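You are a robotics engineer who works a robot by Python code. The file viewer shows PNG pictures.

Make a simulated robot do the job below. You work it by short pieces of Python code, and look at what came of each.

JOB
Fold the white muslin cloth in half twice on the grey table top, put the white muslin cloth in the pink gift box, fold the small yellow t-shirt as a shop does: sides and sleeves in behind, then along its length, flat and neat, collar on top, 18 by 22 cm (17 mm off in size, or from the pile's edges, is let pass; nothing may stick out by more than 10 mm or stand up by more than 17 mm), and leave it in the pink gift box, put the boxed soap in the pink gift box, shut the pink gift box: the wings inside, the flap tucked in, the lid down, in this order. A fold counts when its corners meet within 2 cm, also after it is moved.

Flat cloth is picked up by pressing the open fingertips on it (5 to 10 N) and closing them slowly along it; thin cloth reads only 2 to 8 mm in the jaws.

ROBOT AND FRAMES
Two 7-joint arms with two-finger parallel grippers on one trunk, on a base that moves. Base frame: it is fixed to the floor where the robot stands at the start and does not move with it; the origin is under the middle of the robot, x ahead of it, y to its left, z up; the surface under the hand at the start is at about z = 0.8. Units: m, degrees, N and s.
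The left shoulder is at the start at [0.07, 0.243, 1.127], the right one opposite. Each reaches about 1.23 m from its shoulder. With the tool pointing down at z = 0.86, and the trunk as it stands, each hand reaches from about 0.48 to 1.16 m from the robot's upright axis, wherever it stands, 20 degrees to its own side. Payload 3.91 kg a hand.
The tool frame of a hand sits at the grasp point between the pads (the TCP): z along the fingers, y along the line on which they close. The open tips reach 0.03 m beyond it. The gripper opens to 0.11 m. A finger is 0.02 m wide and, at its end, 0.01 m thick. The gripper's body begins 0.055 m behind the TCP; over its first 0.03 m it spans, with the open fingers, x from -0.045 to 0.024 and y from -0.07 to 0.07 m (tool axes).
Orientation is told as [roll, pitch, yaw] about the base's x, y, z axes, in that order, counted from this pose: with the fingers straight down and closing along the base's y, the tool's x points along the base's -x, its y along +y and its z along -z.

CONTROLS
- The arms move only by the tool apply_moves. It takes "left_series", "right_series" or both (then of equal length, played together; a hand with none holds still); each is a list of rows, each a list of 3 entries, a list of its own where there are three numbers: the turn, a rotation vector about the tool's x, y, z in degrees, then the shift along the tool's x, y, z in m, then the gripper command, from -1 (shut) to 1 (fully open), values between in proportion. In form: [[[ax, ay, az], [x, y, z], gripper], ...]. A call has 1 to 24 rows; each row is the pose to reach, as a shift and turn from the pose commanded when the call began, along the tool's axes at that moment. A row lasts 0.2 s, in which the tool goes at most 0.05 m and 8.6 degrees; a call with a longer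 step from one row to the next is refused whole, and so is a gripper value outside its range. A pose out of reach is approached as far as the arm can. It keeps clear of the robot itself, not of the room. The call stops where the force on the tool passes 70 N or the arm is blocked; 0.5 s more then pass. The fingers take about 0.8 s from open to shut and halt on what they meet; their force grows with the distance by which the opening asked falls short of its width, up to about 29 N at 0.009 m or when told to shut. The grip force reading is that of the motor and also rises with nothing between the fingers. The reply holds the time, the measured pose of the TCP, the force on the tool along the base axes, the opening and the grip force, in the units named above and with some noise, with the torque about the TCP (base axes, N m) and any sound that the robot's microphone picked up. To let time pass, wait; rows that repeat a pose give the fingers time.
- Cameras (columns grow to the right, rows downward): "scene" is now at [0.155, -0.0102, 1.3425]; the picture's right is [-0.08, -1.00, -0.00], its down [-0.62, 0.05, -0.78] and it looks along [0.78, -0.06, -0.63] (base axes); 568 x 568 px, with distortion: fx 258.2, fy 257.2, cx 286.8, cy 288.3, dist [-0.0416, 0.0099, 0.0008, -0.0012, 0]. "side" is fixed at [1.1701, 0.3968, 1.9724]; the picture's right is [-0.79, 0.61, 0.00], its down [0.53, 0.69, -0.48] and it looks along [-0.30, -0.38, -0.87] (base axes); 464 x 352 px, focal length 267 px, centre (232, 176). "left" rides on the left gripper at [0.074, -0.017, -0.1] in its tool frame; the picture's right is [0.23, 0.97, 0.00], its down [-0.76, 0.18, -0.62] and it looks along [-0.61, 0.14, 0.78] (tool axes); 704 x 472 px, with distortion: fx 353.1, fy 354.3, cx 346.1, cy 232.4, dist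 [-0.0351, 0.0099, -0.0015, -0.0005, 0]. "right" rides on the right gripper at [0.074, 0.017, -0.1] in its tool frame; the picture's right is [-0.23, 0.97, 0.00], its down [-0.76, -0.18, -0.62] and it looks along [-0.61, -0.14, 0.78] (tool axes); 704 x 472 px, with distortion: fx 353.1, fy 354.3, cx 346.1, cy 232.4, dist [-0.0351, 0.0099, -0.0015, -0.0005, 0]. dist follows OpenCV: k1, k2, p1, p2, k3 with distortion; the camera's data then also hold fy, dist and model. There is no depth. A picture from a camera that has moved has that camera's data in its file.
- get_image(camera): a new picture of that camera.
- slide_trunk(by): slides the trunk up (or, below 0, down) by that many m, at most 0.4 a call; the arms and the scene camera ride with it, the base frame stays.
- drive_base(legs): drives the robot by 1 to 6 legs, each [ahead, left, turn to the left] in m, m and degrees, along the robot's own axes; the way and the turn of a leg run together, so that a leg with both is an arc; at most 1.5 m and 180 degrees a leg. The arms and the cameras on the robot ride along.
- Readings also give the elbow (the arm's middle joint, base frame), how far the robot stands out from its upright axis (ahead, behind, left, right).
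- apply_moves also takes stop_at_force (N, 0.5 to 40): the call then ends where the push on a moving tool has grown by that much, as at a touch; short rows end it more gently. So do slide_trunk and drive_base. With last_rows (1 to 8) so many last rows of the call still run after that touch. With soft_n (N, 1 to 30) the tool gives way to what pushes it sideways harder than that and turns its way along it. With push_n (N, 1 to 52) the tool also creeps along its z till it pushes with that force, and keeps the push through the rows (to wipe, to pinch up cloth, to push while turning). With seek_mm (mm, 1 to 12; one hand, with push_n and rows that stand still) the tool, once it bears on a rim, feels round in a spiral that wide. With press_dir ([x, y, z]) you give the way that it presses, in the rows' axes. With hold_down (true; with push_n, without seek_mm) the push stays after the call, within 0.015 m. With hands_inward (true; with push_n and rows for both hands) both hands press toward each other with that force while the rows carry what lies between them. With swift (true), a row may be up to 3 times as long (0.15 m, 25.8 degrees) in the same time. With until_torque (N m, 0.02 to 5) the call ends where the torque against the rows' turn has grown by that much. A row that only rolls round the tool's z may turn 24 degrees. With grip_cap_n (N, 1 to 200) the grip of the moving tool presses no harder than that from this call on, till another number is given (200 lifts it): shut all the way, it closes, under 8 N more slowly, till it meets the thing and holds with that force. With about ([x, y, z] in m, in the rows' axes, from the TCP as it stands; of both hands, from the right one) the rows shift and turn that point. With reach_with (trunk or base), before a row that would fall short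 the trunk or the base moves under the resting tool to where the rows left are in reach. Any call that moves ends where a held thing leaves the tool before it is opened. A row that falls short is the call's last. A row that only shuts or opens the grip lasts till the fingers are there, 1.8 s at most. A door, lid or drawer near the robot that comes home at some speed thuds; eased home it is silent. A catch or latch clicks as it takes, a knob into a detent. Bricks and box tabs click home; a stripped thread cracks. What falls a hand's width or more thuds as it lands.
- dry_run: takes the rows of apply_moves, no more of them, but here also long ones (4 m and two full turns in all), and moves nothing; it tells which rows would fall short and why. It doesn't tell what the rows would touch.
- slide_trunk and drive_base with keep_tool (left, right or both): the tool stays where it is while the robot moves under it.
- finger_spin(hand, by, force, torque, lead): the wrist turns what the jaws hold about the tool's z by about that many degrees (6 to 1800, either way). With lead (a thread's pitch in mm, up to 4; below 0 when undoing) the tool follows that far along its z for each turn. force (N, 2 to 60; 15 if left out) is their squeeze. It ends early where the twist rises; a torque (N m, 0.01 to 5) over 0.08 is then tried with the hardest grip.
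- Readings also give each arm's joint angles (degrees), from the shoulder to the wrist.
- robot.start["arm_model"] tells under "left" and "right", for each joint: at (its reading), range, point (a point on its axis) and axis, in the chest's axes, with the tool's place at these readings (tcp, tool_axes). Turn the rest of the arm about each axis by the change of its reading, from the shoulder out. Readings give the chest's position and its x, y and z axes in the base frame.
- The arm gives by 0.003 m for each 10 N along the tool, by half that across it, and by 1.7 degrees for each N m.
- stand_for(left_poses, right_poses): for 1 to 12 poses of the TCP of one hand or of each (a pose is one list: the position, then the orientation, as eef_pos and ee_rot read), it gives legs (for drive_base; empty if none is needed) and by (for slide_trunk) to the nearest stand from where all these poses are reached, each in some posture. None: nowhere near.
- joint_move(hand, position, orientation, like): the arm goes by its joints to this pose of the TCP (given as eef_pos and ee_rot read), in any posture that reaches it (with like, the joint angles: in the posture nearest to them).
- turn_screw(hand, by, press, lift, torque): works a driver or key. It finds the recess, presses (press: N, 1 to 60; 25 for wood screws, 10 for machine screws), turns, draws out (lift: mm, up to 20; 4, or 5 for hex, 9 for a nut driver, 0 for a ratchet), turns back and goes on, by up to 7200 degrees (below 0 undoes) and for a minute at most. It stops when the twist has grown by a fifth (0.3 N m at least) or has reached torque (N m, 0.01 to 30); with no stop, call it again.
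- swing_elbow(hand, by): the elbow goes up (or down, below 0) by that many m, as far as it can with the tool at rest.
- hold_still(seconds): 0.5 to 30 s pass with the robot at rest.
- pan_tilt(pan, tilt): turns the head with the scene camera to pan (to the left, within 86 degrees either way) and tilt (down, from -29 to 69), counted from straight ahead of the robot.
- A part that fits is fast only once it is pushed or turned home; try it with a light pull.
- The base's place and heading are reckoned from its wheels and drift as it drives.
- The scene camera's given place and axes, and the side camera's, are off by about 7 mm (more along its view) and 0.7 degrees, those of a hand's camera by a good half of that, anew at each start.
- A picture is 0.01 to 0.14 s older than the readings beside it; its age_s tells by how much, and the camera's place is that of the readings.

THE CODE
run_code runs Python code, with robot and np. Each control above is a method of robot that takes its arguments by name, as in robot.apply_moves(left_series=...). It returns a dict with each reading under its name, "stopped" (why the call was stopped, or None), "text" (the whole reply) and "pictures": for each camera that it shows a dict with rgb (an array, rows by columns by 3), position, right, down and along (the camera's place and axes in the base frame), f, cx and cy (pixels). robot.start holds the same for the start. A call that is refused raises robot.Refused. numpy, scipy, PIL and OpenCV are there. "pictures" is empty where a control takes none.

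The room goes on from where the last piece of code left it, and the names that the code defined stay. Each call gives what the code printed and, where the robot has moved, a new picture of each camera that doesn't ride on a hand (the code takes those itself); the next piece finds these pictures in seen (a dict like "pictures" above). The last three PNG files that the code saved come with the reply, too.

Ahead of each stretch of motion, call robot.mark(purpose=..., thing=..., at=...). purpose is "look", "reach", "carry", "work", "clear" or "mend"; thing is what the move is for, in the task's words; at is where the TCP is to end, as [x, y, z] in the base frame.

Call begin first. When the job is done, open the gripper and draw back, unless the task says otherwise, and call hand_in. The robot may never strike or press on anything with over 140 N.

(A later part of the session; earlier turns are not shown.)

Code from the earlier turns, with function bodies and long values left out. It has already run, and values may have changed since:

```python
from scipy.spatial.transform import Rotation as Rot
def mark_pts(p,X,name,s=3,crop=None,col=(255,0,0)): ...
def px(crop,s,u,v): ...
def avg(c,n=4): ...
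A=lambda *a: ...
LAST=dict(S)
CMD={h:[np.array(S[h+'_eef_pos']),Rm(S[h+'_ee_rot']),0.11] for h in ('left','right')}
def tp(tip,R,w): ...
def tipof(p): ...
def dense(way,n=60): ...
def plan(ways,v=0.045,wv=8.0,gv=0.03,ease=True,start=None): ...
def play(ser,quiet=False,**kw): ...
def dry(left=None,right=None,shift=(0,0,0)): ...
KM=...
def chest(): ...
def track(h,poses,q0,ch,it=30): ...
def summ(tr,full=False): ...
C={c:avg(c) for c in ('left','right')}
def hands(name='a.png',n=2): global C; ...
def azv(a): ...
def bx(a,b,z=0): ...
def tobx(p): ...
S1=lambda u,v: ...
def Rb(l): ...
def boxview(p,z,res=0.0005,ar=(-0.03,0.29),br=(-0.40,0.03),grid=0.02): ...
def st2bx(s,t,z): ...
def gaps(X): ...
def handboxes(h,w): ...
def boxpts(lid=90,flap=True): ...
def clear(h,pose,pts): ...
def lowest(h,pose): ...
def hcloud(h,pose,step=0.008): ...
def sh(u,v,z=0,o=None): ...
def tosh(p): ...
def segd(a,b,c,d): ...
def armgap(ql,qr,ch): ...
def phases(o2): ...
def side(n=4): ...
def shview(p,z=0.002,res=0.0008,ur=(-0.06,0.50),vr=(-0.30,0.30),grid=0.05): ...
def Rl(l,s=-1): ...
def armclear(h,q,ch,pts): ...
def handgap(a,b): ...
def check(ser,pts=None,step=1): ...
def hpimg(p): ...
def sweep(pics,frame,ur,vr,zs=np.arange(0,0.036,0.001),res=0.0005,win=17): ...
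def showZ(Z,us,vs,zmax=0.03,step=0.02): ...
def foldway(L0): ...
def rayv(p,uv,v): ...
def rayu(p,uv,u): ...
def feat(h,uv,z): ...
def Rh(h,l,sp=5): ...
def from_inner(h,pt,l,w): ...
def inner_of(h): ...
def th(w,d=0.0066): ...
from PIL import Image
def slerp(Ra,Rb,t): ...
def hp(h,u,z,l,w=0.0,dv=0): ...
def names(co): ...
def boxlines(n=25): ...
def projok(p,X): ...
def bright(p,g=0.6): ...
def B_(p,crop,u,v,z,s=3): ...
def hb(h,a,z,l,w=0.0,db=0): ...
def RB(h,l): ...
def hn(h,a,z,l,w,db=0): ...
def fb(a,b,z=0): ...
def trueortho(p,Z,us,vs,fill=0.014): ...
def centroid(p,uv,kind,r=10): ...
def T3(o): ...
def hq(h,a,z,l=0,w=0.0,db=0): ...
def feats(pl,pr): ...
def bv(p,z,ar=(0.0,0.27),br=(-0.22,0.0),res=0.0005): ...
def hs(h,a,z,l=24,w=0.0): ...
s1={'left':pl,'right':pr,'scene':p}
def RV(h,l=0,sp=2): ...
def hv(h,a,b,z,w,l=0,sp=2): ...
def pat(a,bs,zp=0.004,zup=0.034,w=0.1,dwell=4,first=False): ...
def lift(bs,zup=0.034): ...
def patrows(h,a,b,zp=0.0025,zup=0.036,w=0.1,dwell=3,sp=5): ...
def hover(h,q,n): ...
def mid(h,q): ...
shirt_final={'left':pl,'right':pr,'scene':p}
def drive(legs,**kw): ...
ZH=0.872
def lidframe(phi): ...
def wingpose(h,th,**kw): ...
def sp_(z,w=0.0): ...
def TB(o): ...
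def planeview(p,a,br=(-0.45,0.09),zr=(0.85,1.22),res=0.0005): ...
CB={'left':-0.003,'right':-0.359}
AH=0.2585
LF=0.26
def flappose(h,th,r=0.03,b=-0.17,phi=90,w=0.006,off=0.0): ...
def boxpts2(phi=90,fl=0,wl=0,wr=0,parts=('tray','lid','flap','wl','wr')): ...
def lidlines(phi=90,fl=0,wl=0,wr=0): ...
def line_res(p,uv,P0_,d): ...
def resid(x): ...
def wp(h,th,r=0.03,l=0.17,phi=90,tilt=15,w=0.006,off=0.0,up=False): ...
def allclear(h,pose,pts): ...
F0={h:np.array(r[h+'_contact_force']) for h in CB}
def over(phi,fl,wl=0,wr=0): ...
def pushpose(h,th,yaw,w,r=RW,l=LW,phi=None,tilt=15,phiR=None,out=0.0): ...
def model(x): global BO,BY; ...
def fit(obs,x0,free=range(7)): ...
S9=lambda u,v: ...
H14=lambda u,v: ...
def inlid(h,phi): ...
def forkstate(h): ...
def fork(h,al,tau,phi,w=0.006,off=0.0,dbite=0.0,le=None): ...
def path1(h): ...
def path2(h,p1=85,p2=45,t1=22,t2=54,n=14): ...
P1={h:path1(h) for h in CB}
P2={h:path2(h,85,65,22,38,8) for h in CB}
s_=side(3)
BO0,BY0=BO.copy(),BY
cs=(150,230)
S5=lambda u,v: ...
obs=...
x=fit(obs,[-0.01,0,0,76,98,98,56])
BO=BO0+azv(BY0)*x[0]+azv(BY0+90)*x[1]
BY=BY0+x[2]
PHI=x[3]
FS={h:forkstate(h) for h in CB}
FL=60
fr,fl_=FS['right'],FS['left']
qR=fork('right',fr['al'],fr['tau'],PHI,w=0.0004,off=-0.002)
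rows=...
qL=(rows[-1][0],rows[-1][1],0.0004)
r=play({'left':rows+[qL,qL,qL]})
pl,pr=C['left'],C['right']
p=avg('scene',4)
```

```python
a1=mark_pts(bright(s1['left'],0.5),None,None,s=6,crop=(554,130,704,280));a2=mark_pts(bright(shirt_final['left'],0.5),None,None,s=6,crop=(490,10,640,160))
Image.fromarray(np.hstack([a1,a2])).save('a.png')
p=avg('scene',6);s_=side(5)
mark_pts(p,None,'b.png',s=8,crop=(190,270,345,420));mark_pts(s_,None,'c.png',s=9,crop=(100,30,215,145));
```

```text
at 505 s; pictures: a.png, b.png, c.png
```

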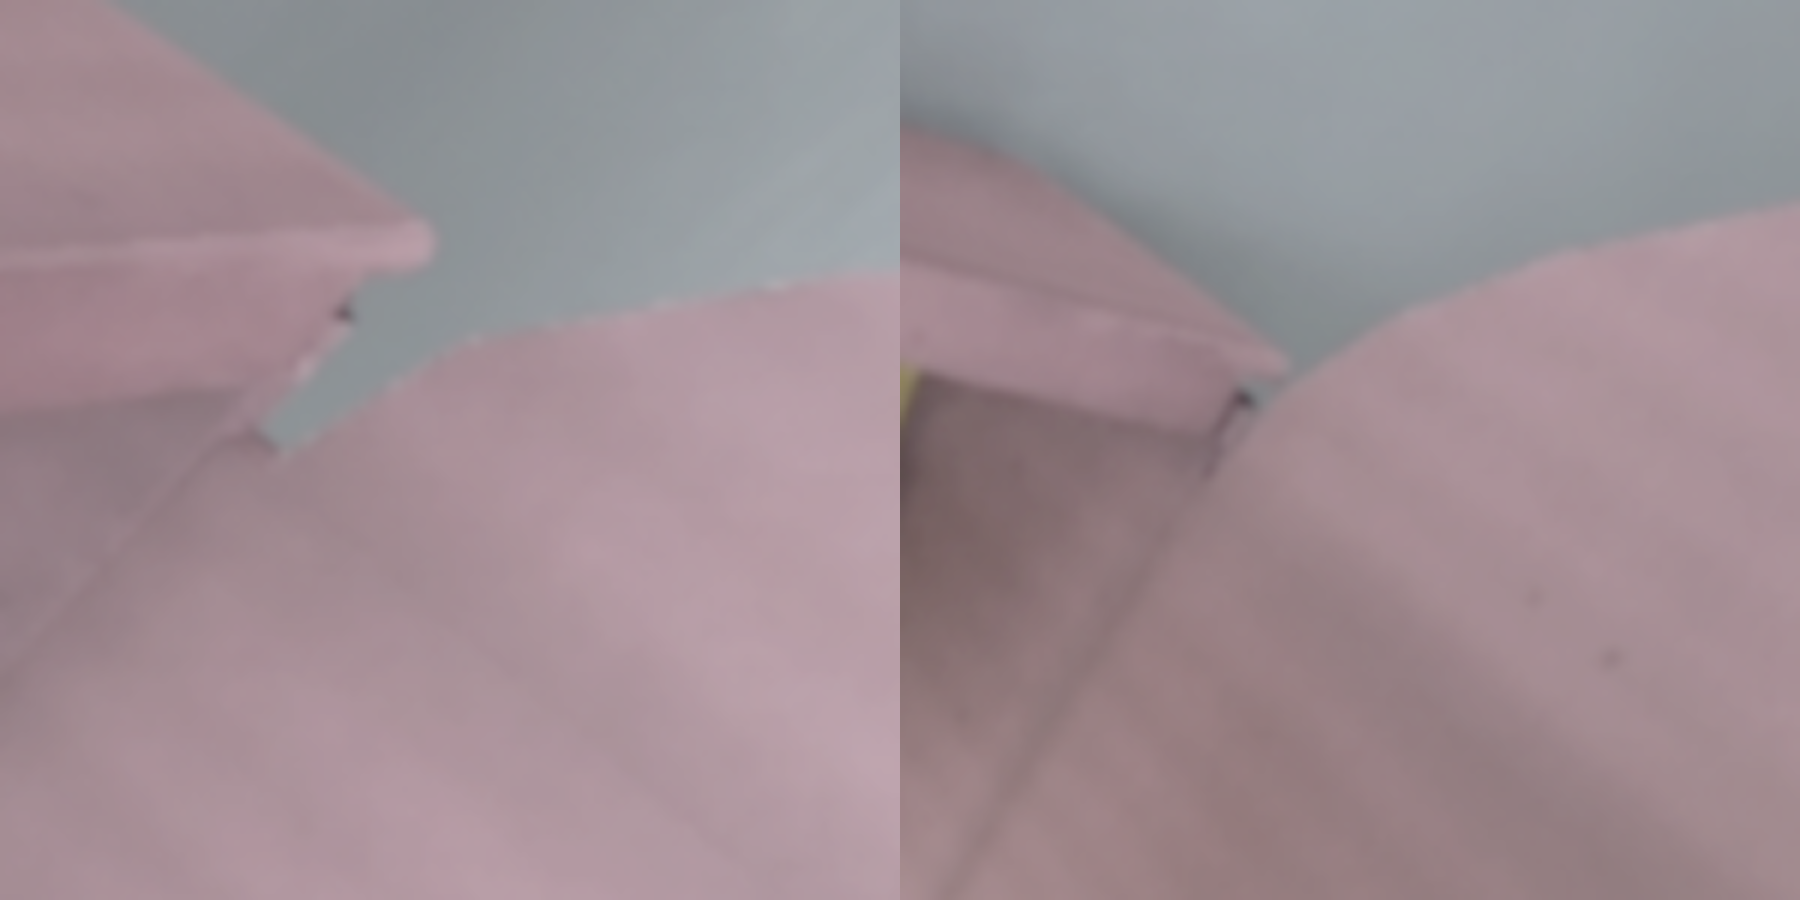

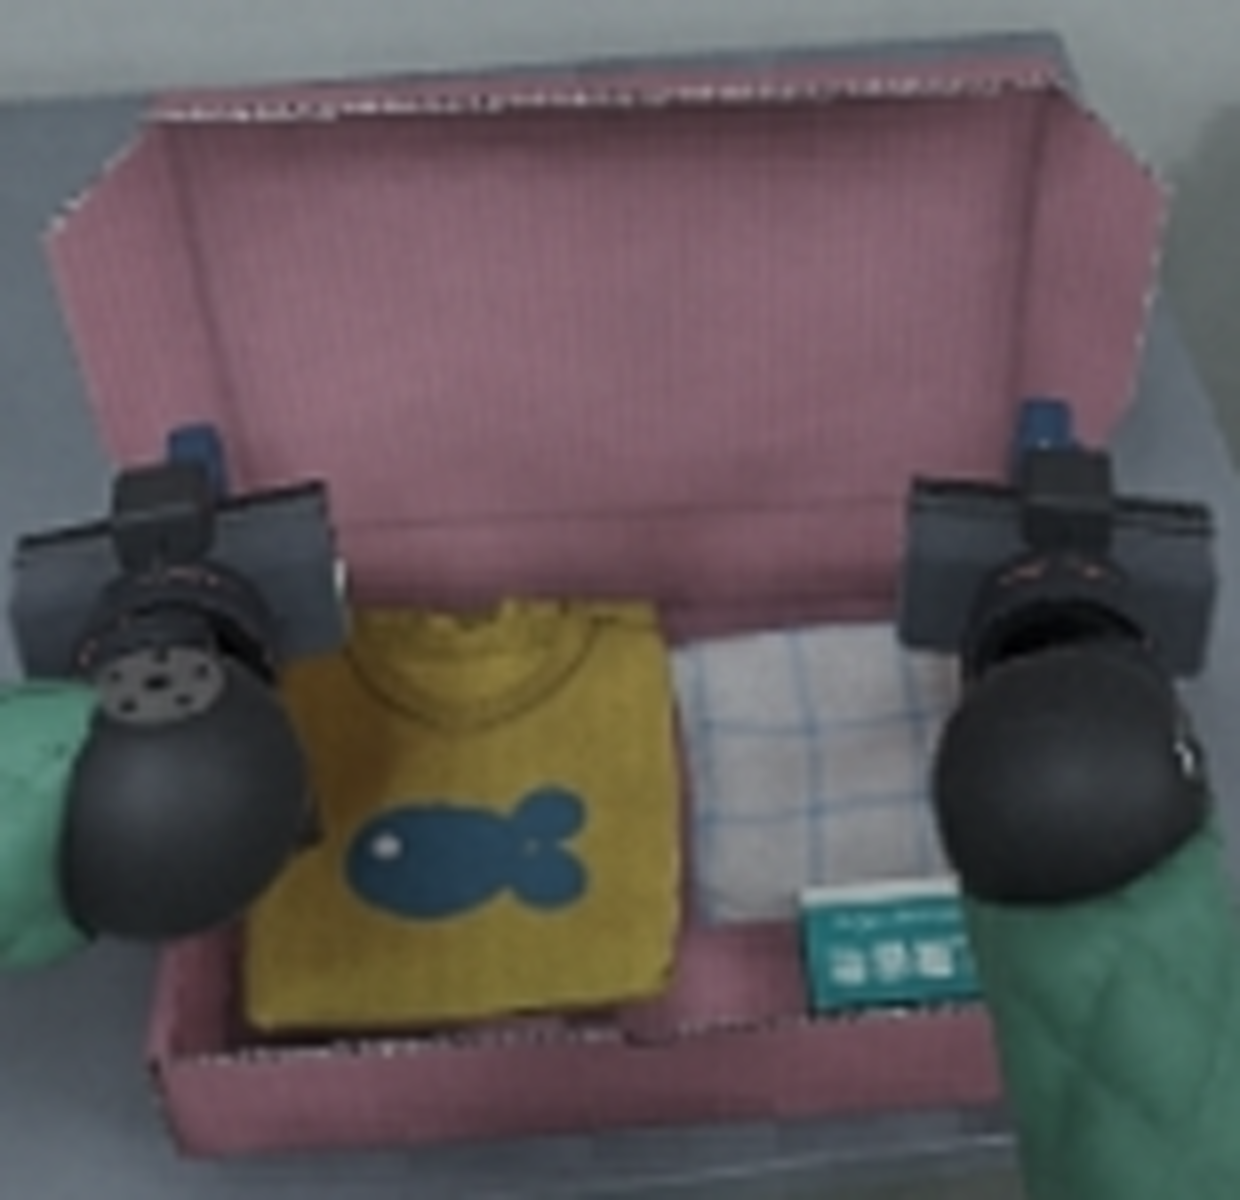

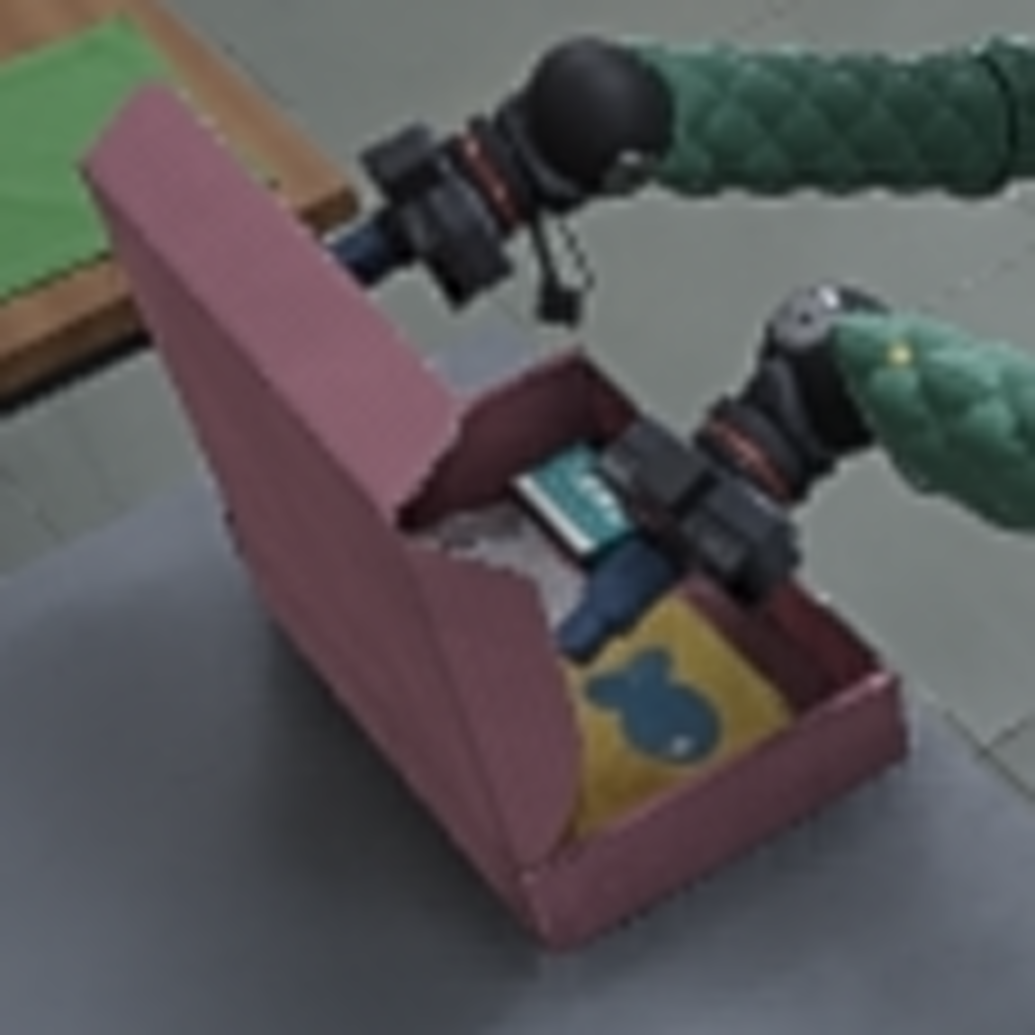

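```python
BO0,BY0=BO.copy(),BY
S8=lambda u,v:px((190,270),8,u,v)
obs=[(p,S8(*uv),k,0.6) for k,uvs in (('front',((180,1060),(980,1022))),('hinge',((360,527),(890,503))),('fedge',((180,118),(1020,82))),('lwall',((170,1040),(186,950))),('lcrease',((175,170),(225,400))),('rcrease',((1040,130),(1018,360))),('ledge',((50,245),(105,460))),('redge',((1167,205),(1137,390)))) for uv in uvs]
obs+=[(pl,H14(*uv),k,1) for k,uvs in (('lcrease',((503,5),(458,215))),('ledge',((609,220),(560,360)))) for uv in uvs]
obs+=[(pr,H14(u-986,v),k,1) for k,uvs in (('rcrease',((1450,5),(1503,220))),('redge',((1344,200),(1390,328))),('fcrease',((1885,400),(1965,393)))) for u,v in uvs]
x=fit(obs,[0,0,0,89,45,45,58])
BO=BO0+azv(BY0)*x[0]+azv(BY0+90)*x[1];BY=BY0+x[2];PHI=x[3];TH={'left':x[4],'right':x[5]};FL=x[6]
print(BO,BY)
def gp(h,al,phi,tau,le,bite,w=0.0,off=0.0):
    t=np.radians(tau);return wp(h,al,r=0.063-bite*np.cos(t),l=le-bite*np.sin(t),phi=phi,tilt=tau,w=w,off=off)
TR=boxpts2(parts=('tray',));res_=[]
FLP=boxpts2(60,58,parts=('flap',))
for al_ in (97,):
 for le in (0.17,0.185,0.2,0.215,0.225):
  for tau in (40,45,50,55,60,65):
   for bite in (0.028,0.036):
    cf=clear('left',gp('left',al_,60,tau,le,bite),FLP)
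    if cf[1]<0.006: continue
    lo=None
    for phi in range(56,24,-2):
        ps=gp('left',al_,phi,tau,le,bite);c_=clear('left',ps,TR)
        if c_[1]<0.005 or lowest('left',ps)[1]<0.02: break
        lo=phi
    if lo: res_.append((lo,al_,le,tau,bite,cf,c_))
for q in sorted(res_)[:14]: print(q)
```

```text
[-1.20000e-03 -8.00000e-04  6.87000e-01  8.96057e+01  5.25747e+01
  4.75151e+01  6.00405e+01]
[('front', np.float64(-1.7)), ('front', np.float64(3.6)), ('hinge', np.float64(-1.0)), ('hinge', np.float64(0.8)), ('fedge', np.float64(0.3)), ('fedge', np.float64(-0.3)), ('lwall', np.float64(-1.3)), ('lwall', np.float64(-2.0)), ('lcrease', np.float64(-1.7)), ('lcrease', np.float64(-0.4)), ('rcrease', np.float64(0.7)), ('rcrease', np.float64(-0.7)), ('ledge', np.float64(-1.8)), ('ledge', np.float64(0.9)), ('redge', np.float64(0.6)), ('redge', np.float64(0.5)), ('lcrease', np.float64(-2.0)), ('lcrease', np.float64(-0.0)), ('ledge', np.float64(0.3)), ('ledge', np.float64(0.2)), ('rcrease', np.float64(1.5)), ('rcrease', np.float64(2.4)), ('redge', np.float64(-0.3)), ('redge', np.float64(-0.3)), ('fcrease', np.float64(-0.6)), ('fcrease', np.float64(-0.4))]
[ 0.66819658 -0.56740226  0.        ] -0.9544998159790404
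(32, 97, 0.2, 55, 0.028, ('body', 0.0079), ('body', 0.0147))
(34, 97, 0.17, 60, 0.028, ('body2', 0.0123), ('cam', 0.0058))
(34, 97, 0.185, 55, 0.028, ('body2', 0.0129), ('cam', 0.0114))
(34, 97, 0.185, 55, 0.036, ('body2', 0.0129), ('cam', 0.0034))
(34, 97, 0.2, 50, 0.028, ('body', 0.0145), ('cam', 0.015))
(34, 97, 0.2, 50, 0.036, ('body2', 0.0125), ('cam', 0.0072))
(34, 97, 0.215, 45, 0.036, ('body', 0.0101), ('cam', 0.0103))
(34, 97, 0.225, 45, 0.028, ('body', 0.0068), ('cam', 0.0266))
(36, 97, 0.185, 50, 0.028, ('body2', 0.0207), ('cam', 0.0044))
(36, 97, 0.2, 45, 0.028, ('body', 0.0207), ('cam', 0.0073))
(36, 97, 0.215, 40, 0.028, ('body', 0.0155), ('cam', 0.0096))
(36, 97, 0.215, 45, 0.028, ('body', 0.0101), ('cam', 0.0196))
(36, 97, 0.225, 40, 0.028, ('body', 0.0127), ('cam', 0.0179))
(36, 97, 0.225, 40, 0.036, ('body', 0.0077), ('cam', 0.0103))
at 505 s; pictures: none, as the robot has not moved
```

```python
pl=avg('left',3);pr=avg('right',3);p=avg('scene',4)
over(PHI,FL,TH['left'],TH['right'])
Image.fromarray(p['rgb']).resize((1136,1136),Image.LANCZOS).save('a.png')
```

```text
at 505 s; pictures: c.png, b.png, a.png
```

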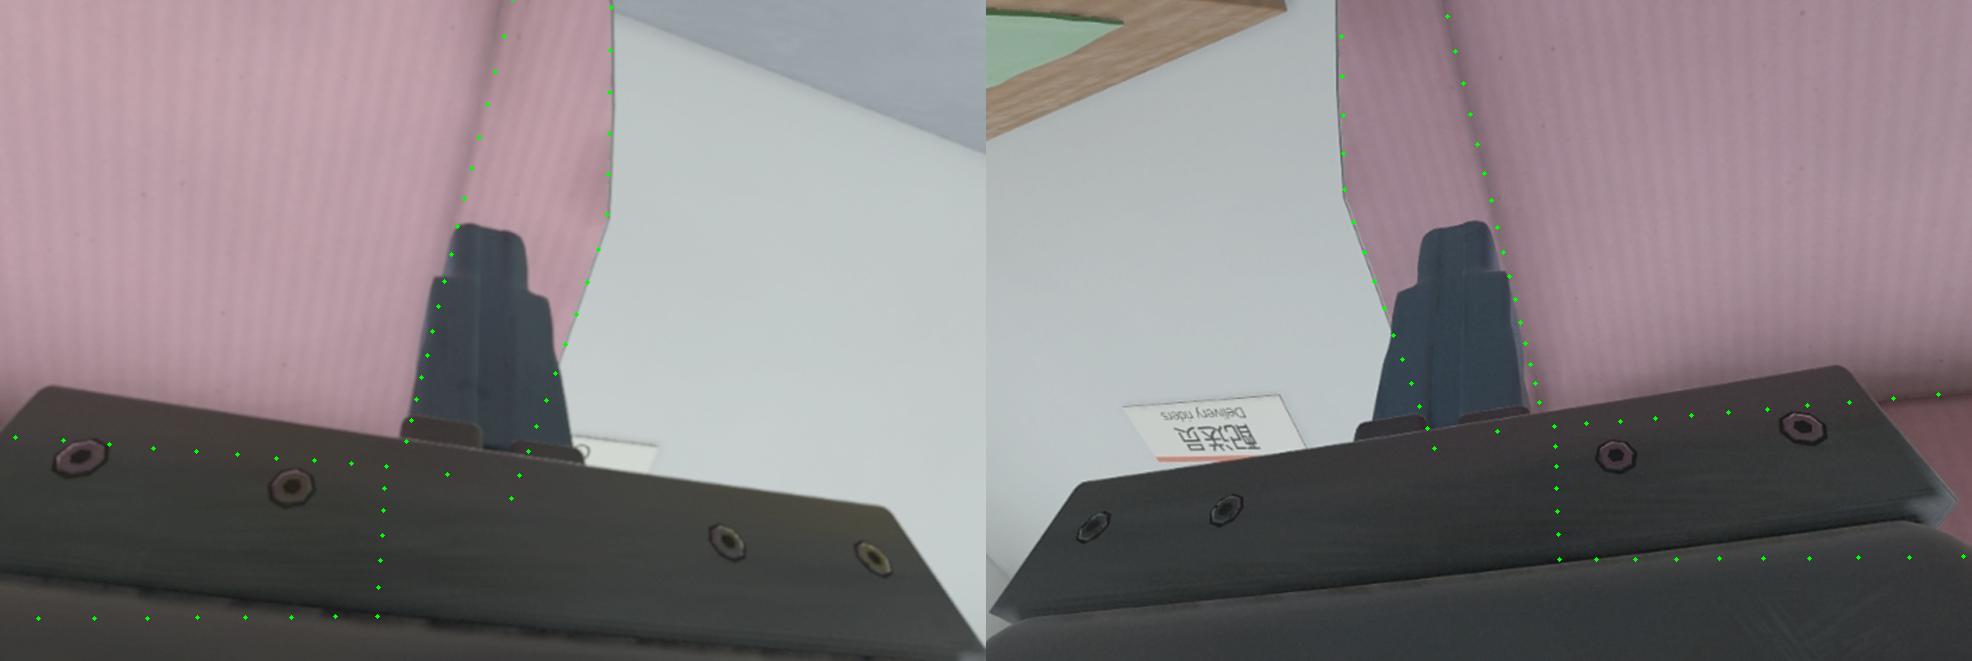

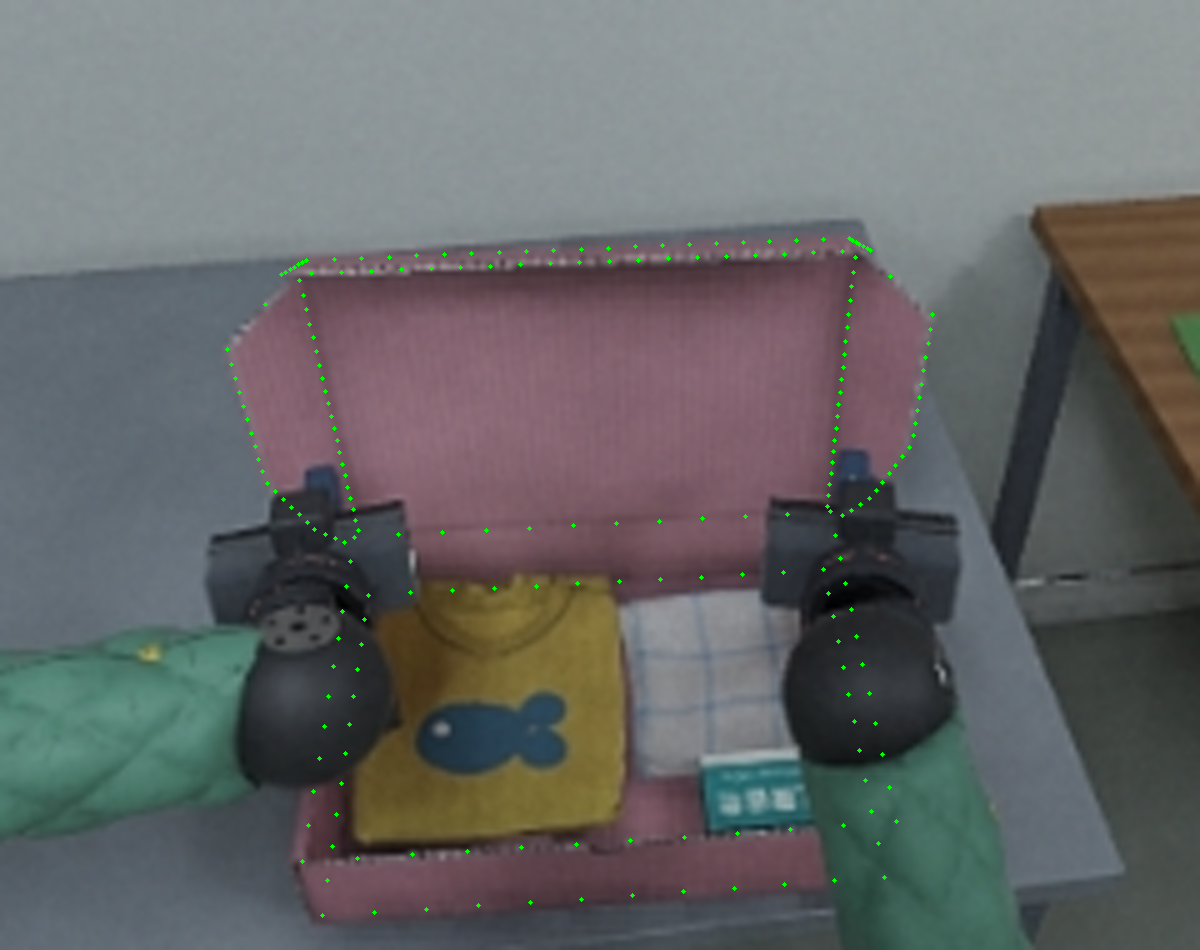

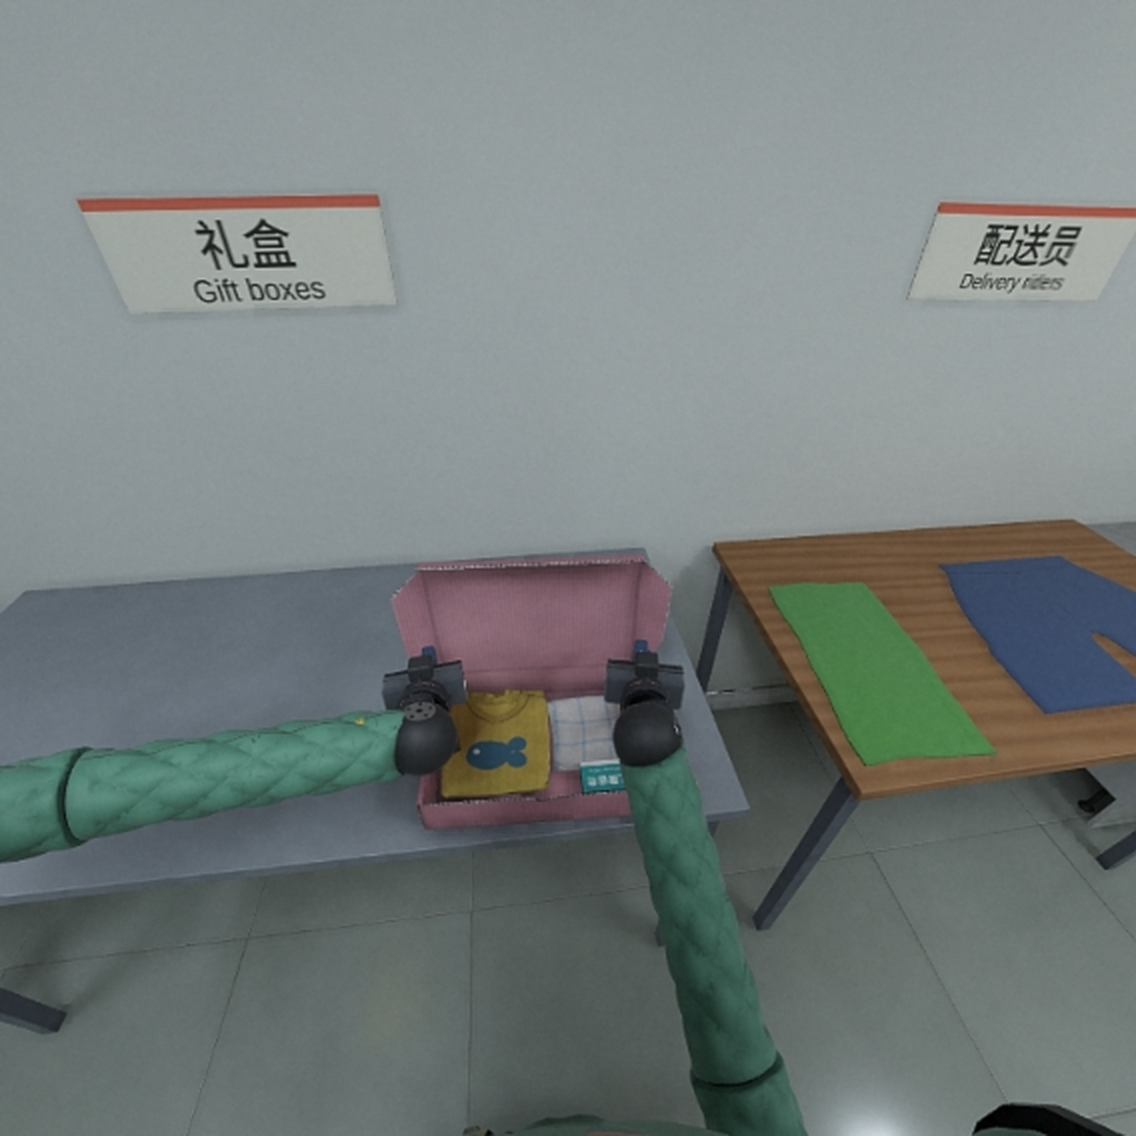

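```python
TAU,LE,BITE=50,0.2,0.030
print({h:KM[h]['rng'].round(0).tolist() for h in KM})
print(chest())
pts=boxpts2(PHI,FL,TH['left'],TH['right'])
ways={}
for h in ('left','right'):
    pre=gp(h,TH[h],PHI,TAU,LE,-0.022,w=0.034)
    a=tipof(CMD[h]);b=tipof(pre)
    mid=tp((a+b)/2-azv(BY)*0.022,slerp(CMD[h][1],pre[1],0.5),0.022)
    ways[h]=[mid,pre]
ser1=plan(ways,v=0.035,wv=7.5,gv=0.02)
T1=check(ser1,pts)
# whole chain
for h in ('left','right'):
    P_=list(ser1[h])+[gp(h,TH[h],PHI,TAU,LE,b_,w=0.02) for b_ in np.linspace(-0.02,BITE,5)]+[gp(h,al,PHI,TAU,LE,BITE,w=0.006) for al in np.linspace(TH[h],97,10)]+[gp(h,97,ph,TAU,LE,BITE,w=0.0025) for ph in np.linspace(PHI,35,12)]
    tr=track(h,P_,LAST[h+'_joint angles'],chest())
    print(h,summ(tr[::3]+[tr[-1]],True))
for ph in (60,50,45,40,38,36,35,34):
    pp=boxpts2(ph,FL,97,97,parts=('tray','lid','flap'))
    print(ph,[(clear(h,gp(h,97,ph,TAU,LE,BITE,w=w_),boxpts2(ph,FL,parts=('tray',))),clear(h,gp(h,97,ph,TAU,LE,BITE,w=w_),boxpts2(ph,FL,parts=('flap',))),lowest(h,gp(h,97,ph,TAU,LE,BITE,w=w_))) for h,w_ in (('left',0.0025),('right',0.025))])
```

```text
{'left': [[-66.0, 170.0], [-23.0, 147.0], [-147.0, 147.0], [2.0, 144.0], [-164.0, 164.0], [-115.0, 115.0], [-172.0, 172.0]], 'right': [[-66.0, 170.0], [-23.0, 147.0], [-147.0, 147.0], [2.0, 144.0], [-164.0, 164.0], [-115.0, 115.0], [-172.0, 172.0]]}
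(array([ 0.1165, -0.7502,  1.3978]), array([[ 0.9999,  0.0122,  0.0064],
       [-0.0122,  0.9999,  0.0022],
       [-0.0064, -0.0023,  1.    ]]))
left maxerr 0.000 minmargin 17 qend [ 58.  62. -68. 119.  60. -53.  21.] low ('cam', 0.1542) box ('f+', 0.0142) arm 0.152
right maxerr 0.000 minmargin 17 qend [ 35.  51. -38. 117.  60. -66.   5.] low ('cam', 0.1491) box ('f-', 0.0148) arm 0.137
rows 10 armgap 0.313 handgap 0.191
left maxerr 0.000 minmargin 17
   [ 47.  49. -80. 122. -18. -76.  92.] e0.000 m22 elb [ 0.47 -0.13  1.14]
   [ 45.  56. -70. 126.   3. -62.  71.] e0.000 m18 elb [ 0.43 -0.08  1.17]
   [ 52.  61. -69. 125.  33. -52.  46.] e0.000 m19 elb [ 0.42 -0.05  1.23]
   [ 58.  62. -68. 119.  60. -53.  21.] e0.000 m25 elb [ 0.44 -0.05  1.26]
   [ 55.  59. -66. 116.  58. -53.  20.] e0.000 m28 elb [ 0.45 -0.06  1.23]
   [ 53.  56. -65. 114.  57. -53.  19.] e0.000 m30 elb [ 0.45 -0.08  1.21]
   [ 51.  54. -63. 118.  43. -62.  40.] e0.000 m26 elb [ 0.46 -0.09  1.19]
   [ 51.  50. -65. 119.  33. -73.  58.] e0.000 m25 elb [ 0.49 -0.12  1.18]
   [ 56.  46. -70. 119.  28. -84.  74.] e0.000 m25 elb [ 0.52 -0.15  1.18]
   [ 52.  48. -73. 124.  14. -82.  81.] e0.000 m20 elb [ 0.49 -0.13  1.17]
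   [ 36.  48. -67. 127. -12. -78.  83.] e0.000 m17 elb [ 0.42 -0.13  1.09]
   [ 17.  45. -57. 125. -40. -69.  86.] e0.000 m19 elb [ 0.32 -0.15  1.01]
   [  3.  39. -49. 118. -69. -58.  99.] e0.000 m26 elb [ 0.24 -0.19  0.96]
   [  3.  39. -49. 118. -69. -58.  99.] e0.000 m26 elb [ 0.24 -0.19  0.96]
right maxerr 0.000 minmargin 17
   [ -1.   8. -16. 122. -26. -51.  32.] e0.000 m22 elb [ 0.2  -1.06  0.86]
   [  7.  28. -21. 127.   5. -63.  25.] e0.000 m17 elb [ 0.27 -1.23  0.92]
   [ 20.  43. -27. 125.  36. -66.  17.] e0.000 m19 elb [ 0.34 -1.35  1.03]
   [ 35.  51. -38. 117.  60. -66.   5.] e0.000 m27 elb [ 0.4  -1.4   1.13]
   [ 39.  52. -45. 115.  60. -62.   7.] e0.000 m29 elb [ 0.41 -1.41  1.15]
   [ 42.  52. -50. 113.  59. -59.   8.] e0.000 m31 elb [ 0.43 -1.4   1.15]
   [ 43.  50. -53. 117.  43. -65.  32.] e0.000 m27 elb [ 0.44 -1.39  1.15]
   [ 46.  47. -58. 119.  32. -75.  53.] e0.000 m25 elb [ 0.46 -1.37  1.15]
   [ 52.  44. -67. 118.  26. -86.  73.] e0.000 m26 elb [ 0.51 -1.35  1.16]
   [ 51.  47. -72. 124.  13. -83.  80.] e0.000 m20 elb [ 0.48 -1.36  1.16]
   [ 35.  46. -66. 127. -13. -80.  83.] e0.000 m17 elb [ 0.41 -1.36  1.08]
   [ 16.  42. -56. 125. -41. -69.  85.] e0.000 m19 elb [ 0.31 -1.33  1.  ]
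   [  3.  36. -48. 117. -70. -59.  98.] e0.000 m27 elb [ 0.22 -1.29  0.95]
   [  3.  36. -48. 117. -70. -59.  98.] e0.000 m27 elb [ 0.22 -1.29  0.95]
60 [(('cam', 0.0825), ('body', 0.0122), ('cam', 0.153)), (('cam', 0.0825), ('body', 0.0123), ('cam', 0.153))]
50 [(('cam', 0.0389), ('body', 0.0122), ('cam', 0.105)), (('cam', 0.0389), ('body', 0.0123), ('cam', 0.105))]
45 [(('cam', 0.0217), ('body', 0.0122), ('cam', 0.0805)), (('cam', 0.0217), ('body', 0.0123), ('cam', 0.0805))]
40 [(('cam', 0.0172), ('body', 0.0122), ('cam', 0.0559)), (('cam', 0.0172), ('body', 0.0123), ('cam', 0.0559))]
38 [(('cam', 0.0167), ('body', 0.0122), ('cam', 0.0447)), (('cam', 0.0167), ('body', 0.0123), ('cam', 0.0447))]
36 [(('cam', 0.0158), ('body', 0.0122), ('cam', 0.0333)), (('cam', 0.0158), ('body', 0.0123), ('cam', 0.0333))]
35 [(('cam', 0.0152), ('body', 0.0122), ('cam', 0.0276)), (('cam', 0.0152), ('body', 0.0123), ('cam', 0.0276))]
34 [(('cam', 0.0146), ('body', 0.0122), ('cam', 0.0219)), (('cam', 0.0146), ('body', 0.0123), ('cam', 0.0219))]
at 505 s; pictures: none, as the robot has not moved
```

```python
def cup(phi,fl,s=0.045,w=0.056,b=-0.182,cam=1,lift=0.0,pitch=None):
    """upper fingertip's inner edge on the lid top s behind the flap crease; lower one on the flap's outer face (or pitch given). cam=+1: camera on the left"""
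    el,en=lidframe(phi);t=np.radians(fl);d=el*np.cos(t)+en*np.sin(t);no=el*np.sin(t)-en*np.cos(t)
    K=bx(AH,b,ZH)+el*LF
    U=K-el*s-en*(0.0013+lift)
    if pitch is None:
        Q=K+no*0.0013;v=Q-U;bq=v@d;r=-bq+np.sqrt(bq*bq-(v@v-w*w));Lw=Q+d*r;u=(U-Lw)/w
    else:
        u=azv(BY)*np.sin(np.radians(pitch))+A(0,0,np.cos(np.radians(pitch)));Lw=U-u*w;r=None
    x=azv(BY+90)*cam;z=np.cross(u,azv(BY+90));y=np.cross(z,x)
    cup.info=dict(r=r,pitch=np.degrees(np.arctan2(-z[2],z@azv(BY))),low=tobx(Lw).round(4),up=tobx(U).round(4))
    return tp((U+Lw)/2,np.column_stack([x,y,z]),w)
for ph,fl_ in [(35,60),(22,60),(20,75),(19,90),(17,107),(11.5,107)]:
    for w_ in (0.056,0.07):
        q=cup(ph,fl_,w=w_,s=0.045 if w_<0.06 else 0.055);print(ph,fl_,w_,cup.info)
def backstop(da=0.0,z=0.835,w=0.09,b=-0.182,yaw=0,lean=0):
    R=Rot.from_euler('z',BY+yaw,degrees=True).as_matrix()@Rot.from_euler('x',-lean,degrees=True).as_matrix()@np.diag([-1.,1.,-1.])
    return tp(bx(0.2610+0.0105+da,b,z),R,w)
QE={'left':[3,39,-49,118,-69,-58,99],'right':[3,36,-48,117,-70,-59,98]}
ch=chest()
for hc in ('right','left'):
  for cam in (1,-1):
    g0=gp(hc,97,36,TAU,LE,BITE,w=0.025);g1=gp(hc,97,36,TAU,LE,-0.03,w=0.03)
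    c0=cup(36,60,cam=cam,lift=0.03,pitch=90,w=0.07)
    P_=dense([g0,g1,c0],8)+[cup(ph,60,cam=cam,pitch=pi,w=0.07,s=0.055) for ph,pi in ((36,90),(28,85),(22,80))]+[cup(ph,fl_,cam=cam,w=0.07,s=0.055) for ph,fl_ in [(20,75),(19,90),(17,107),(11.5,107)]]+[cup(ph,0,cam=cam,pitch=pi,w=0.09,s=0.055) for ph,pi in ((11,60),(5,70),(0,75))]
    tr=track(hc,P_,QE[hc],ch);print(hc,cam,summ(tr[8::2],True))
```

```text
35 60 0.056 {'r': np.float64(0.015948969739953443), 'pitch': np.float64(-69.96647417595048), 'low': array([ 0.0305, -0.182 ,  1.0156]), 'up': array([ 0.0831, -0.182 ,  0.9964])}
35 60 0.07 {'r': np.float64(0.022058550009989575), 'pitch': np.float64(-71.39092419627227), 'low': array([ 0.025, -0.182,  1.013]), 'up': array([ 0.0913, -0.182 ,  0.9906])}
22 60 0.056 {'r': np.float64(0.015948969739953422), 'pitch': np.float64(-82.96647417595054), 'low': array([ 0.0041, -0.182 ,  0.9606]), 'up': array([ 0.0596, -0.182 ,  0.9537])}
22 60 0.07 {'r': np.float64(0.022058550009989655), 'pitch': np.float64(-84.39092419627241), 'low': array([-8.000e-04, -1.820e-01,  9.568e-01]), 'up': array([ 0.0689, -0.182 ,  0.95  ])}
20 75 0.056 {'r': np.float64(0.02118493793792059), 'pitch': np.float64(-92.49594873312506), 'low': array([ 0.001 , -0.182 ,  0.9443]), 'up': array([ 0.0569, -0.182 ,  0.9468])}
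20 75 0.07 {'r': np.float64(0.02894269111946838), 'pitch': np.float64(-94.40244291762436), 'low': array([-0.0035, -0.182 ,  0.938 ]), 'up': array([ 0.0663, -0.182 ,  0.9433])}
19 90 0.056 {'r': np.float64(0.03020095236655567), 'pitch': np.float64(-105.23004486350105), 'low': array([ 0.0016, -0.182 ,  0.9285]), 'up': array([ 0.0556, -0.182 ,  0.9432])}
19 90 0.07 {'r': np.float64(0.04029699508377994), 'pitch': np.float64(-107.45867090139964), 'low': array([-0.0017, -0.182 ,  0.919 ]), 'up': array([ 0.0651, -0.182 ,  0.94  ])}
17 107 0.056 {'r': np.float64(0.04562816143200941), 'pitch': np.float64(-127.01664291892325), 'low': array([ 0.0086, -0.182 ,  0.9024]), 'up': array([ 0.0533, -0.182 ,  0.9361])}
17 107 0.07 {'r': np.float64(0.05904159260321152), 'pitch': np.float64(-129.16018531412593), 'low': array([ 0.0086, -0.182 ,  0.889 ]), 'up': array([ 0.0628, -0.182 ,  0.9332])}
11.5 107 0.056 {'r': np.float64(0.04562816143200936), 'pitch': np.float64(-132.5166429189231), 'low': array([ 0.0068, -0.182 ,  0.8783]), 'up': array([ 0.0481, -0.182 ,  0.9161])}
11.5 107 0.07 {'r': np.float64(0.05904159260321159), 'pitch': np.float64(-134.66018531412598), 'low': array([ 0.0081, -0.182 ,  0.8649]), 'up': array([ 0.0579, -0.182 ,  0.9141])}
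right 1 maxerr 0.200 minmargin 0
   [ -8.  32. -41. 122. -74. -53.  95.] e0.000 m22 elb [ 0.13 -1.26  0.93]
   [   2.   41.  -54.  114. -101.  -56.  140.] e0.000 m30 elb [ 0.21 -1.33  0.97]
   [  28.   42.  -84.  103. -111.  -80.  166.] e0.000 m6 elb [ 0.37 -1.33  1.03]
   [  56.   29. -118.   92. -109. -112.  172.] e0.031 m0 elb [ 0.57 -1.23  1.12]
   [  59.   17. -115.   77. -120. -115.  172.] e0.127 m0 elb [ 0.61 -1.12  1.11]
   [  54.   14. -114.   69. -128. -115.  172.] e0.140 m0 elb [ 0.59 -1.1   1.07]
   [  51.   13. -113.   66. -129. -115.  172.] e0.147 m0 elb [ 0.58 -1.09  1.05]
   [  51.    7. -107.   46. -164. -115.  172.] e0.175 m0 elb [ 0.59 -1.03  1.06]
   [  48.    7. -108.   46. -157. -115.  172.] e0.181 m0 elb [ 0.57 -1.03  1.03]
   [  44.    6. -110.   45. -143. -115.  172.] e0.200 m0 elb [ 0.54 -1.02  1.  ]
right -1 maxerr 0.165 minmargin 0
   [ -8.  32. -41. 122. -74. -53.  95.] e0.000 m22 elb [ 0.13 -1.26  0.93]
   [  -5.   24.  -44.  111. -100.  -69.   90.] e0.000 m33 elb [ 0.16 -1.19  0.9 ]
   [   3.   18.  -48.   98. -120.  -85.   79.] e0.000 m30 elb [ 0.22 -1.14  0.88]
   [  14.   16.  -54.   86. -135.  -98.   61.] e0.000 m17 elb [ 0.32 -1.12  0.89]
   [  30.   18.  -70.   79. -144. -104.   33.] e0.000 m11 elb [ 0.45 -1.13  0.96]
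   [  31.   16.  -74.   71. -147. -114.   31.] e0.000 m1 elb [ 0.45 -1.12  0.95]
   [  29.   15.  -73.   69. -149. -115.   32.] e0.000 m0 elb [ 0.44 -1.11  0.94]
   [  47.    8.  -95.   47. -164. -115.    5.] e0.165 m0 elb [ 0.57 -1.04  1.03]
   [  40.    9.  -86.   48. -164. -115.   15.] e0.147 m0 elb [ 0.52 -1.04  0.99]
   [  25.    7.  -62.   51. -164. -115.   38.] e0.090 m0 elb [ 0.41 -1.03  0.92]
left 1 maxerr 0.167 minmargin 0
   [ -9.  34. -40. 122. -74. -53.  96.] e0.000 m22 elb [ 0.14 -0.22  0.94]
   [  -5.   26.  -43.  111. -100.  -68.   90.] e0.000 m33 elb [ 0.16 -0.3   0.9 ]
   [   2.   20.  -47.   99. -119.  -84.   80.] e0.000 m31 elb [ 0.23 -0.35  0.88]
   [  13.   17.  -54.   87. -135.  -97.   62.] e0.000 m18 elb [ 0.33 -0.38  0.89]
   [  30.   20.  -69.   79. -144. -104.   34.] e0.000 m11 elb [ 0.45 -0.36  0.95]
   [  31.   18.  -74.   72. -147. -113.   32.] e0.000 m2 elb [ 0.46 -0.38  0.95]
   [  29.   17.  -73.   70. -149. -115.   33.] e0.000 m0 elb [ 0.44 -0.39  0.94]
   [  47.    9.  -94.   48. -164. -115.    6.] e0.167 m0 elb [ 0.57 -0.46  1.03]
   [  39.   10.  -86.   49. -164. -115.   16.] e0.148 m0 elb [ 0.52 -0.45  0.98]
   [  24.    8.  -61.   52. -164. -115.   40.] e0.088 m0 elb [ 0.42 -0.47  0.91]
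left -1 maxerr 0.201 minmargin 0
   [ -9.  34. -40. 122. -74. -53.  96.] e0.000 m22 elb [ 0.14 -0.22  0.94]
   [   2.   43.  -53.  114. -101.  -55.  141.] e0.000 m30 elb [ 0.22 -0.16  0.98]
   [  29.   44.  -85.  104. -111.  -80.  168.] e0.000 m4 elb [ 0.39 -0.16  1.03]
   [  58.   30. -120.   92. -108. -113.  172.] e0.034 m0 elb [ 0.58 -0.27  1.12]
   [  59.   18. -116.   78. -120. -115.  172.] e0.131 m0 elb [ 0.62 -0.38  1.12]
   [  54.   15. -115.   70. -128. -115.  172.] e0.143 m0 elb [ 0.6  -0.4   1.07]
   [  52.   15. -114.   67. -130. -115.  172.] e0.150 m0 elb [ 0.59 -0.41  1.06]
   [  52.    8. -107.   47. -164. -115.  172.] e0.178 m0 elb [ 0.6  -0.47  1.06]
   [  49.    8. -108.   47. -157. -115.  172.] e0.183 m0 elb [ 0.58 -0.47  1.03]
   [  45.    8. -111.   47. -143. -115.  172.] e0.201 m0 elb [ 0.55 -0.47  1.01]
at 505 s; pictures: none, as the robot has not moved
```

```python
def cup(phi,fl,r=0.038,w=0.07,b=-0.182,cam=1,lift=0.0,pitch=None,s=0.04,out=0.0):
    """lower fingertip's inner edge on the flap's outer face at r, upper one on the lid top; with pitch: upper at s, hand at that pitch"""
    el,en=lidframe(phi);t=np.radians(fl);d=el*np.cos(t)+en*np.sin(t);no=el*np.sin(t)-en*np.cos(t)
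    K=bx(AH,b,ZH)+el*LF;Q=K-en*(0.0013+lift)
    if pitch is None:
        Lw=K+d*r+no*(0.0013+out);v=Q-Lw;bq=-v@el;s=-bq+np.sqrt(bq*bq-(v@v-w*w));U=Q-el*s;u=(U-Lw)/w
    else:
        U=Q-el*s;u=azv(BY)*np.sin(np.radians(pitch))+A(0,0,np.cos(np.radians(pitch)));Lw=U-u*w
    x=azv(BY+90)*cam;z=np.cross(azv(BY+90),u);y=np.cross(z,x)
    cup.info=dict(s=round(s,4),pitch=round(np.degrees(np.arctan2(-z[2],z@azv(BY))),1),low=tobx(Lw).round(4),up=tobx(U).round(4))
    return tp((U+Lw)/2,np.column_stack([x,y,z]),w)
for ph,fl_ in [(36,60),(24,60),(22,75),(20,90),(17.5,107),(11.5,107)]:
    q=cup(ph,fl_);print(ph,fl_,cup.info)
for hc in ('right','left'):
  for cam in (1,-1):
    g0=gp(hc,97,36,TAU,LE,BITE,w=0.025);g1=gp(hc,97,36,TAU,LE,-0.03,w=0.03)
    c0=cup(36,60,cam=cam,lift=0.03,pitch=85,w=0.07)
    P_=dense([g0,g1,c0],10)+[cup(ph,60,cam=cam,pitch=pi) for ph,pi in ((36,85),(28,85),(24,85))]+[cup(ph,fl_,cam=cam) for ph,fl_ in [(24,60),(22,75),(20,90),(17.5,107),(11.5,107)]]+[cup(ph,0,cam=cam,pitch=pi,w=0.1,s=0.06) for ph,pi in ((11,60),(5,70),(0,75))]
    tr=track(hc,P_,QE[hc],ch);print(hc,cam,summ(tr[10::2],True))
```

```text
36 60 {'s': np.float64(0.0413), 'pitch': np.float64(97.4), 'low': array([ 0.0129, -0.182 ,  1.0106]), 'up': array([ 0.0823, -0.182 ,  1.0016])}
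24 60 {'s': np.float64(0.0413), 'pitch': np.float64(85.4), 'low': array([-0.0105, -0.182 ,  0.9565]), 'up': array([ 0.0592, -0.182 ,  0.9621])}
22 75 {'s': np.float64(0.0479), 'pitch': np.float64(79.4), 'low': array([-0.0065, -0.182 ,  0.9398]), 'up': array([ 0.0623, -0.182 ,  0.9527])}
20 90 {'s': np.float64(0.0566), 'pitch': np.float64(75.8), 'low': array([-0.    , -0.182 ,  0.9257]), 'up': array([ 0.0678, -0.182 ,  0.9428])}
17.5 107 {'s': np.float64(0.0686), 'pitch': np.float64(74.6), 'low': array([ 0.0089, -0.182 ,  0.9122]), 'up': array([ 0.0764, -0.182 ,  0.9308])}
11.5 107 {'s': np.float64(0.0686), 'pitch': np.float64(68.6), 'low': array([ 0.0061, -0.182 ,  0.8859]), 'up': array([ 0.0712, -0.182 ,  0.9114])}
right 1 maxerr 0.095 minmargin 0
   [ -9.  32. -40. 122. -75. -53.  94.] e0.000 m22 elb [ 0.13 -1.26  0.93]
   [-10.  21. -35. 126. -56. -63.  83.] e0.000 m18 elb [ 0.11 -1.16  0.89]
   [ -8.   7. -30. 128. -44. -78.  75.] e0.000 m16 elb [ 0.13 -1.04  0.86]
   [ -2.  -6. -26. 127. -39. -97.  74.] e0.000 m17 elb [ 0.19 -0.92  0.86]
   [   5.  -16.  -21.  123.  -34. -114.   80.] e0.000 m1 elb [ 0.26 -0.83  0.89]
   [  12.  -23.  -10.  117.  -34. -115.   84.] e0.095 m0 elb [ 0.31 -0.78  0.92]
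   [   5.  -23.  -13.  119.  -30. -115.   88.] e0.054 m0 elb [ 0.26 -0.78  0.91]
   [   4.  -23.  -13.  119.  -29. -115.   89.] e0.045 m0 elb [ 0.24 -0.77  0.91]
   [   4.  -11.  -23.  120.  -15. -114.  105.] e0.000 m1 elb [ 0.25 -0.88  0.87]
   [   2.   -5.  -27.  119.  -13. -103.  111.] e0.000 m12 elb [ 0.22 -0.93  0.86]
   [  -2.   -4.  -27.  120.  -14. -102.  112.] e0.000 m13 elb [ 0.19 -0.93  0.86]
right -1 maxerr 0.000 minmargin 11
   [ -9.  32. -40. 122. -75. -53.  94.] e0.000 m22 elb [ 0.13 -1.26  0.93]
   [ -3.  42. -44. 128. -45. -49.  66.] e0.000 m16 elb [ 0.18 -1.33  0.98]
   [ 13.  49. -54. 133. -12. -56.  39.] e0.000 m11 elb [ 0.27 -1.38  1.04]
   [ 31.  47. -62. 133.  18. -69.  17.] e0.000 m11 elb [ 0.38 -1.37  1.08]
   [ 52.  41. -74. 128.  43. -83.   5.] e0.000 m16 elb [ 0.51 -1.33  1.14]
   [ 75.  31. -92. 117.  70. -87.  -3.] e0.000 m27 elb [ 0.64 -1.24  1.28]
   [ 75.  31. -98. 119.  66. -82.   1.] e0.000 m25 elb [ 0.64 -1.24  1.27]
   [ 74.  31. -99. 119.  65. -82.   1.] e0.000 m25 elb [ 0.63 -1.24  1.26]
   [  71.   31. -100.  120.   51.  -83.    4.] e0.000 m24 elb [ 0.62 -1.24  1.24]
   [ 65.  31. -99. 119.  39. -84.   5.] e0.000 m25 elb [ 0.61 -1.24  1.19]
   [ 59.  31. -96. 120.  36. -85.   4.] e0.000 m24 elb [ 0.58 -1.24  1.15]
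left 1 maxerr 0.000 minmargin 11
   [ -9.  34. -39. 122. -74. -52.  95.] e0.000 m22 elb [ 0.14 -0.23  0.93]
   [ -3.  44. -43. 129. -45. -48.  67.] e0.000 m15 elb [ 0.19 -0.15  0.99]
   [ 13.  51. -54. 133. -11. -54.  40.] e0.000 m11 elb [ 0.29 -0.11  1.05]
   [ 32.  50. -62. 133.  19. -68.  17.] e0.000 m11 elb [ 0.4  -0.12  1.09]
   [ 52.  43. -74. 128.  44. -82.   4.] e0.000 m16 elb [ 0.52 -0.17  1.15]
   [ 75.  32. -92. 117.  70. -87.  -4.] e0.000 m27 elb [ 0.64 -0.25  1.27]
   [ 75.  32. -98. 119.  66. -83.  -0.] e0.000 m25 elb [ 0.64 -0.26  1.27]
   [ 74.  32. -99. 119.  65. -82.   0.] e0.000 m25 elb [ 0.64 -0.26  1.26]
   [ 70.  32. -99. 120.  51. -83.   3.] e0.000 m24 elb [ 0.63 -0.26  1.23]
   [ 64.  32. -99. 120.  38. -84.   4.] e0.000 m24 elb [ 0.61 -0.26  1.19]
   [ 59.  33. -96. 120.  35. -85.   2.] e0.000 m24 elb [ 0.59 -0.25  1.15]
left -1 maxerr 0.096 minmargin 0
   [ -9.  34. -39. 122. -74. -52.  95.] e0.000 m22 elb [ 0.14 -0.23  0.93]
   [-10.  23. -34. 127. -55. -62.  83.] e0.000 m17 elb [ 0.12 -0.32  0.89]
   [ -8.   9. -29. 129. -43. -78.  75.] e0.000 m15 elb [ 0.14 -0.44  0.86]
   [ -3.  -5. -25. 128. -38. -96.  73.] e0.000 m16 elb [ 0.19 -0.57  0.86]
   [   5.  -16.  -20.  124.  -34. -114.   78.] e0.000 m1 elb [ 0.26 -0.67  0.89]
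   [  12.  -23.   -9.  118.  -35. -115.   81.] e0.096 m0 elb [ 0.32 -0.73  0.92]
   [   5.  -23.  -12.  120.  -31. -115.   85.] e0.055 m0 elb [ 0.26 -0.73  0.91]
   [   4.  -23.  -12.  119.  -30. -115.   86.] e0.045 m0 elb [ 0.25 -0.73  0.91]
   [   3.  -11.  -22.  120.  -15. -114.  103.] e0.000 m1 elb [ 0.25 -0.63  0.87]
   [   1.   -4.  -26.  120.  -13. -103.  110.] e0.000 m12 elb [ 0.23 -0.57  0.86]
   [  -2.   -4.  -26.  120.  -13. -102.  111.] e0.000 m13 elb [ 0.19 -0.56  0.86]
at 505 s; pictures: none, as the robot has not moved
```

```python
print(dry(left=ser1['left'],right=ser1['right']))
robot.mark(purpose='mend',thing='wings of the pink gift box',at=[float(v) for v in ser1['right'][-1][0]])
r=play(ser1)
pl=avg('left',3);pr=avg('right',3);p=avg('scene',4)
over(PHI,FL,TH['left'],TH['right'])
```

```text
every row is in reach
t 507.7 stopped None
left tip [ 0.8645 -0.5268  1.0883] rot [0.0, -40.5, -38.3] err [-0.2  0.1 -0.2] F [0.8, 0.3, -0.3] w 0.0328 gf 0.0 q [86.4, 64.0, -101.9, 120.4, 60.4, -40.5, 30.9]
right tip [ 0.8619 -0.9806  1.0891] rot [-0.4, -40.2, 41.7] err [0.5 1.3 0.7] F [-1.0, 0.0, -0.3] w 0.033 gf 0.1 q [22.7, 32.5, -14.8, 119.2, 50.9, -86.2, -6.9]
left joints allow a turn about the tool's z of: [230.0, -150.0] | right joints allow a turn about the tool's z of: [160.0, -180.0]
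at 508 s; pictures: scene, side, c.png, b.png
```

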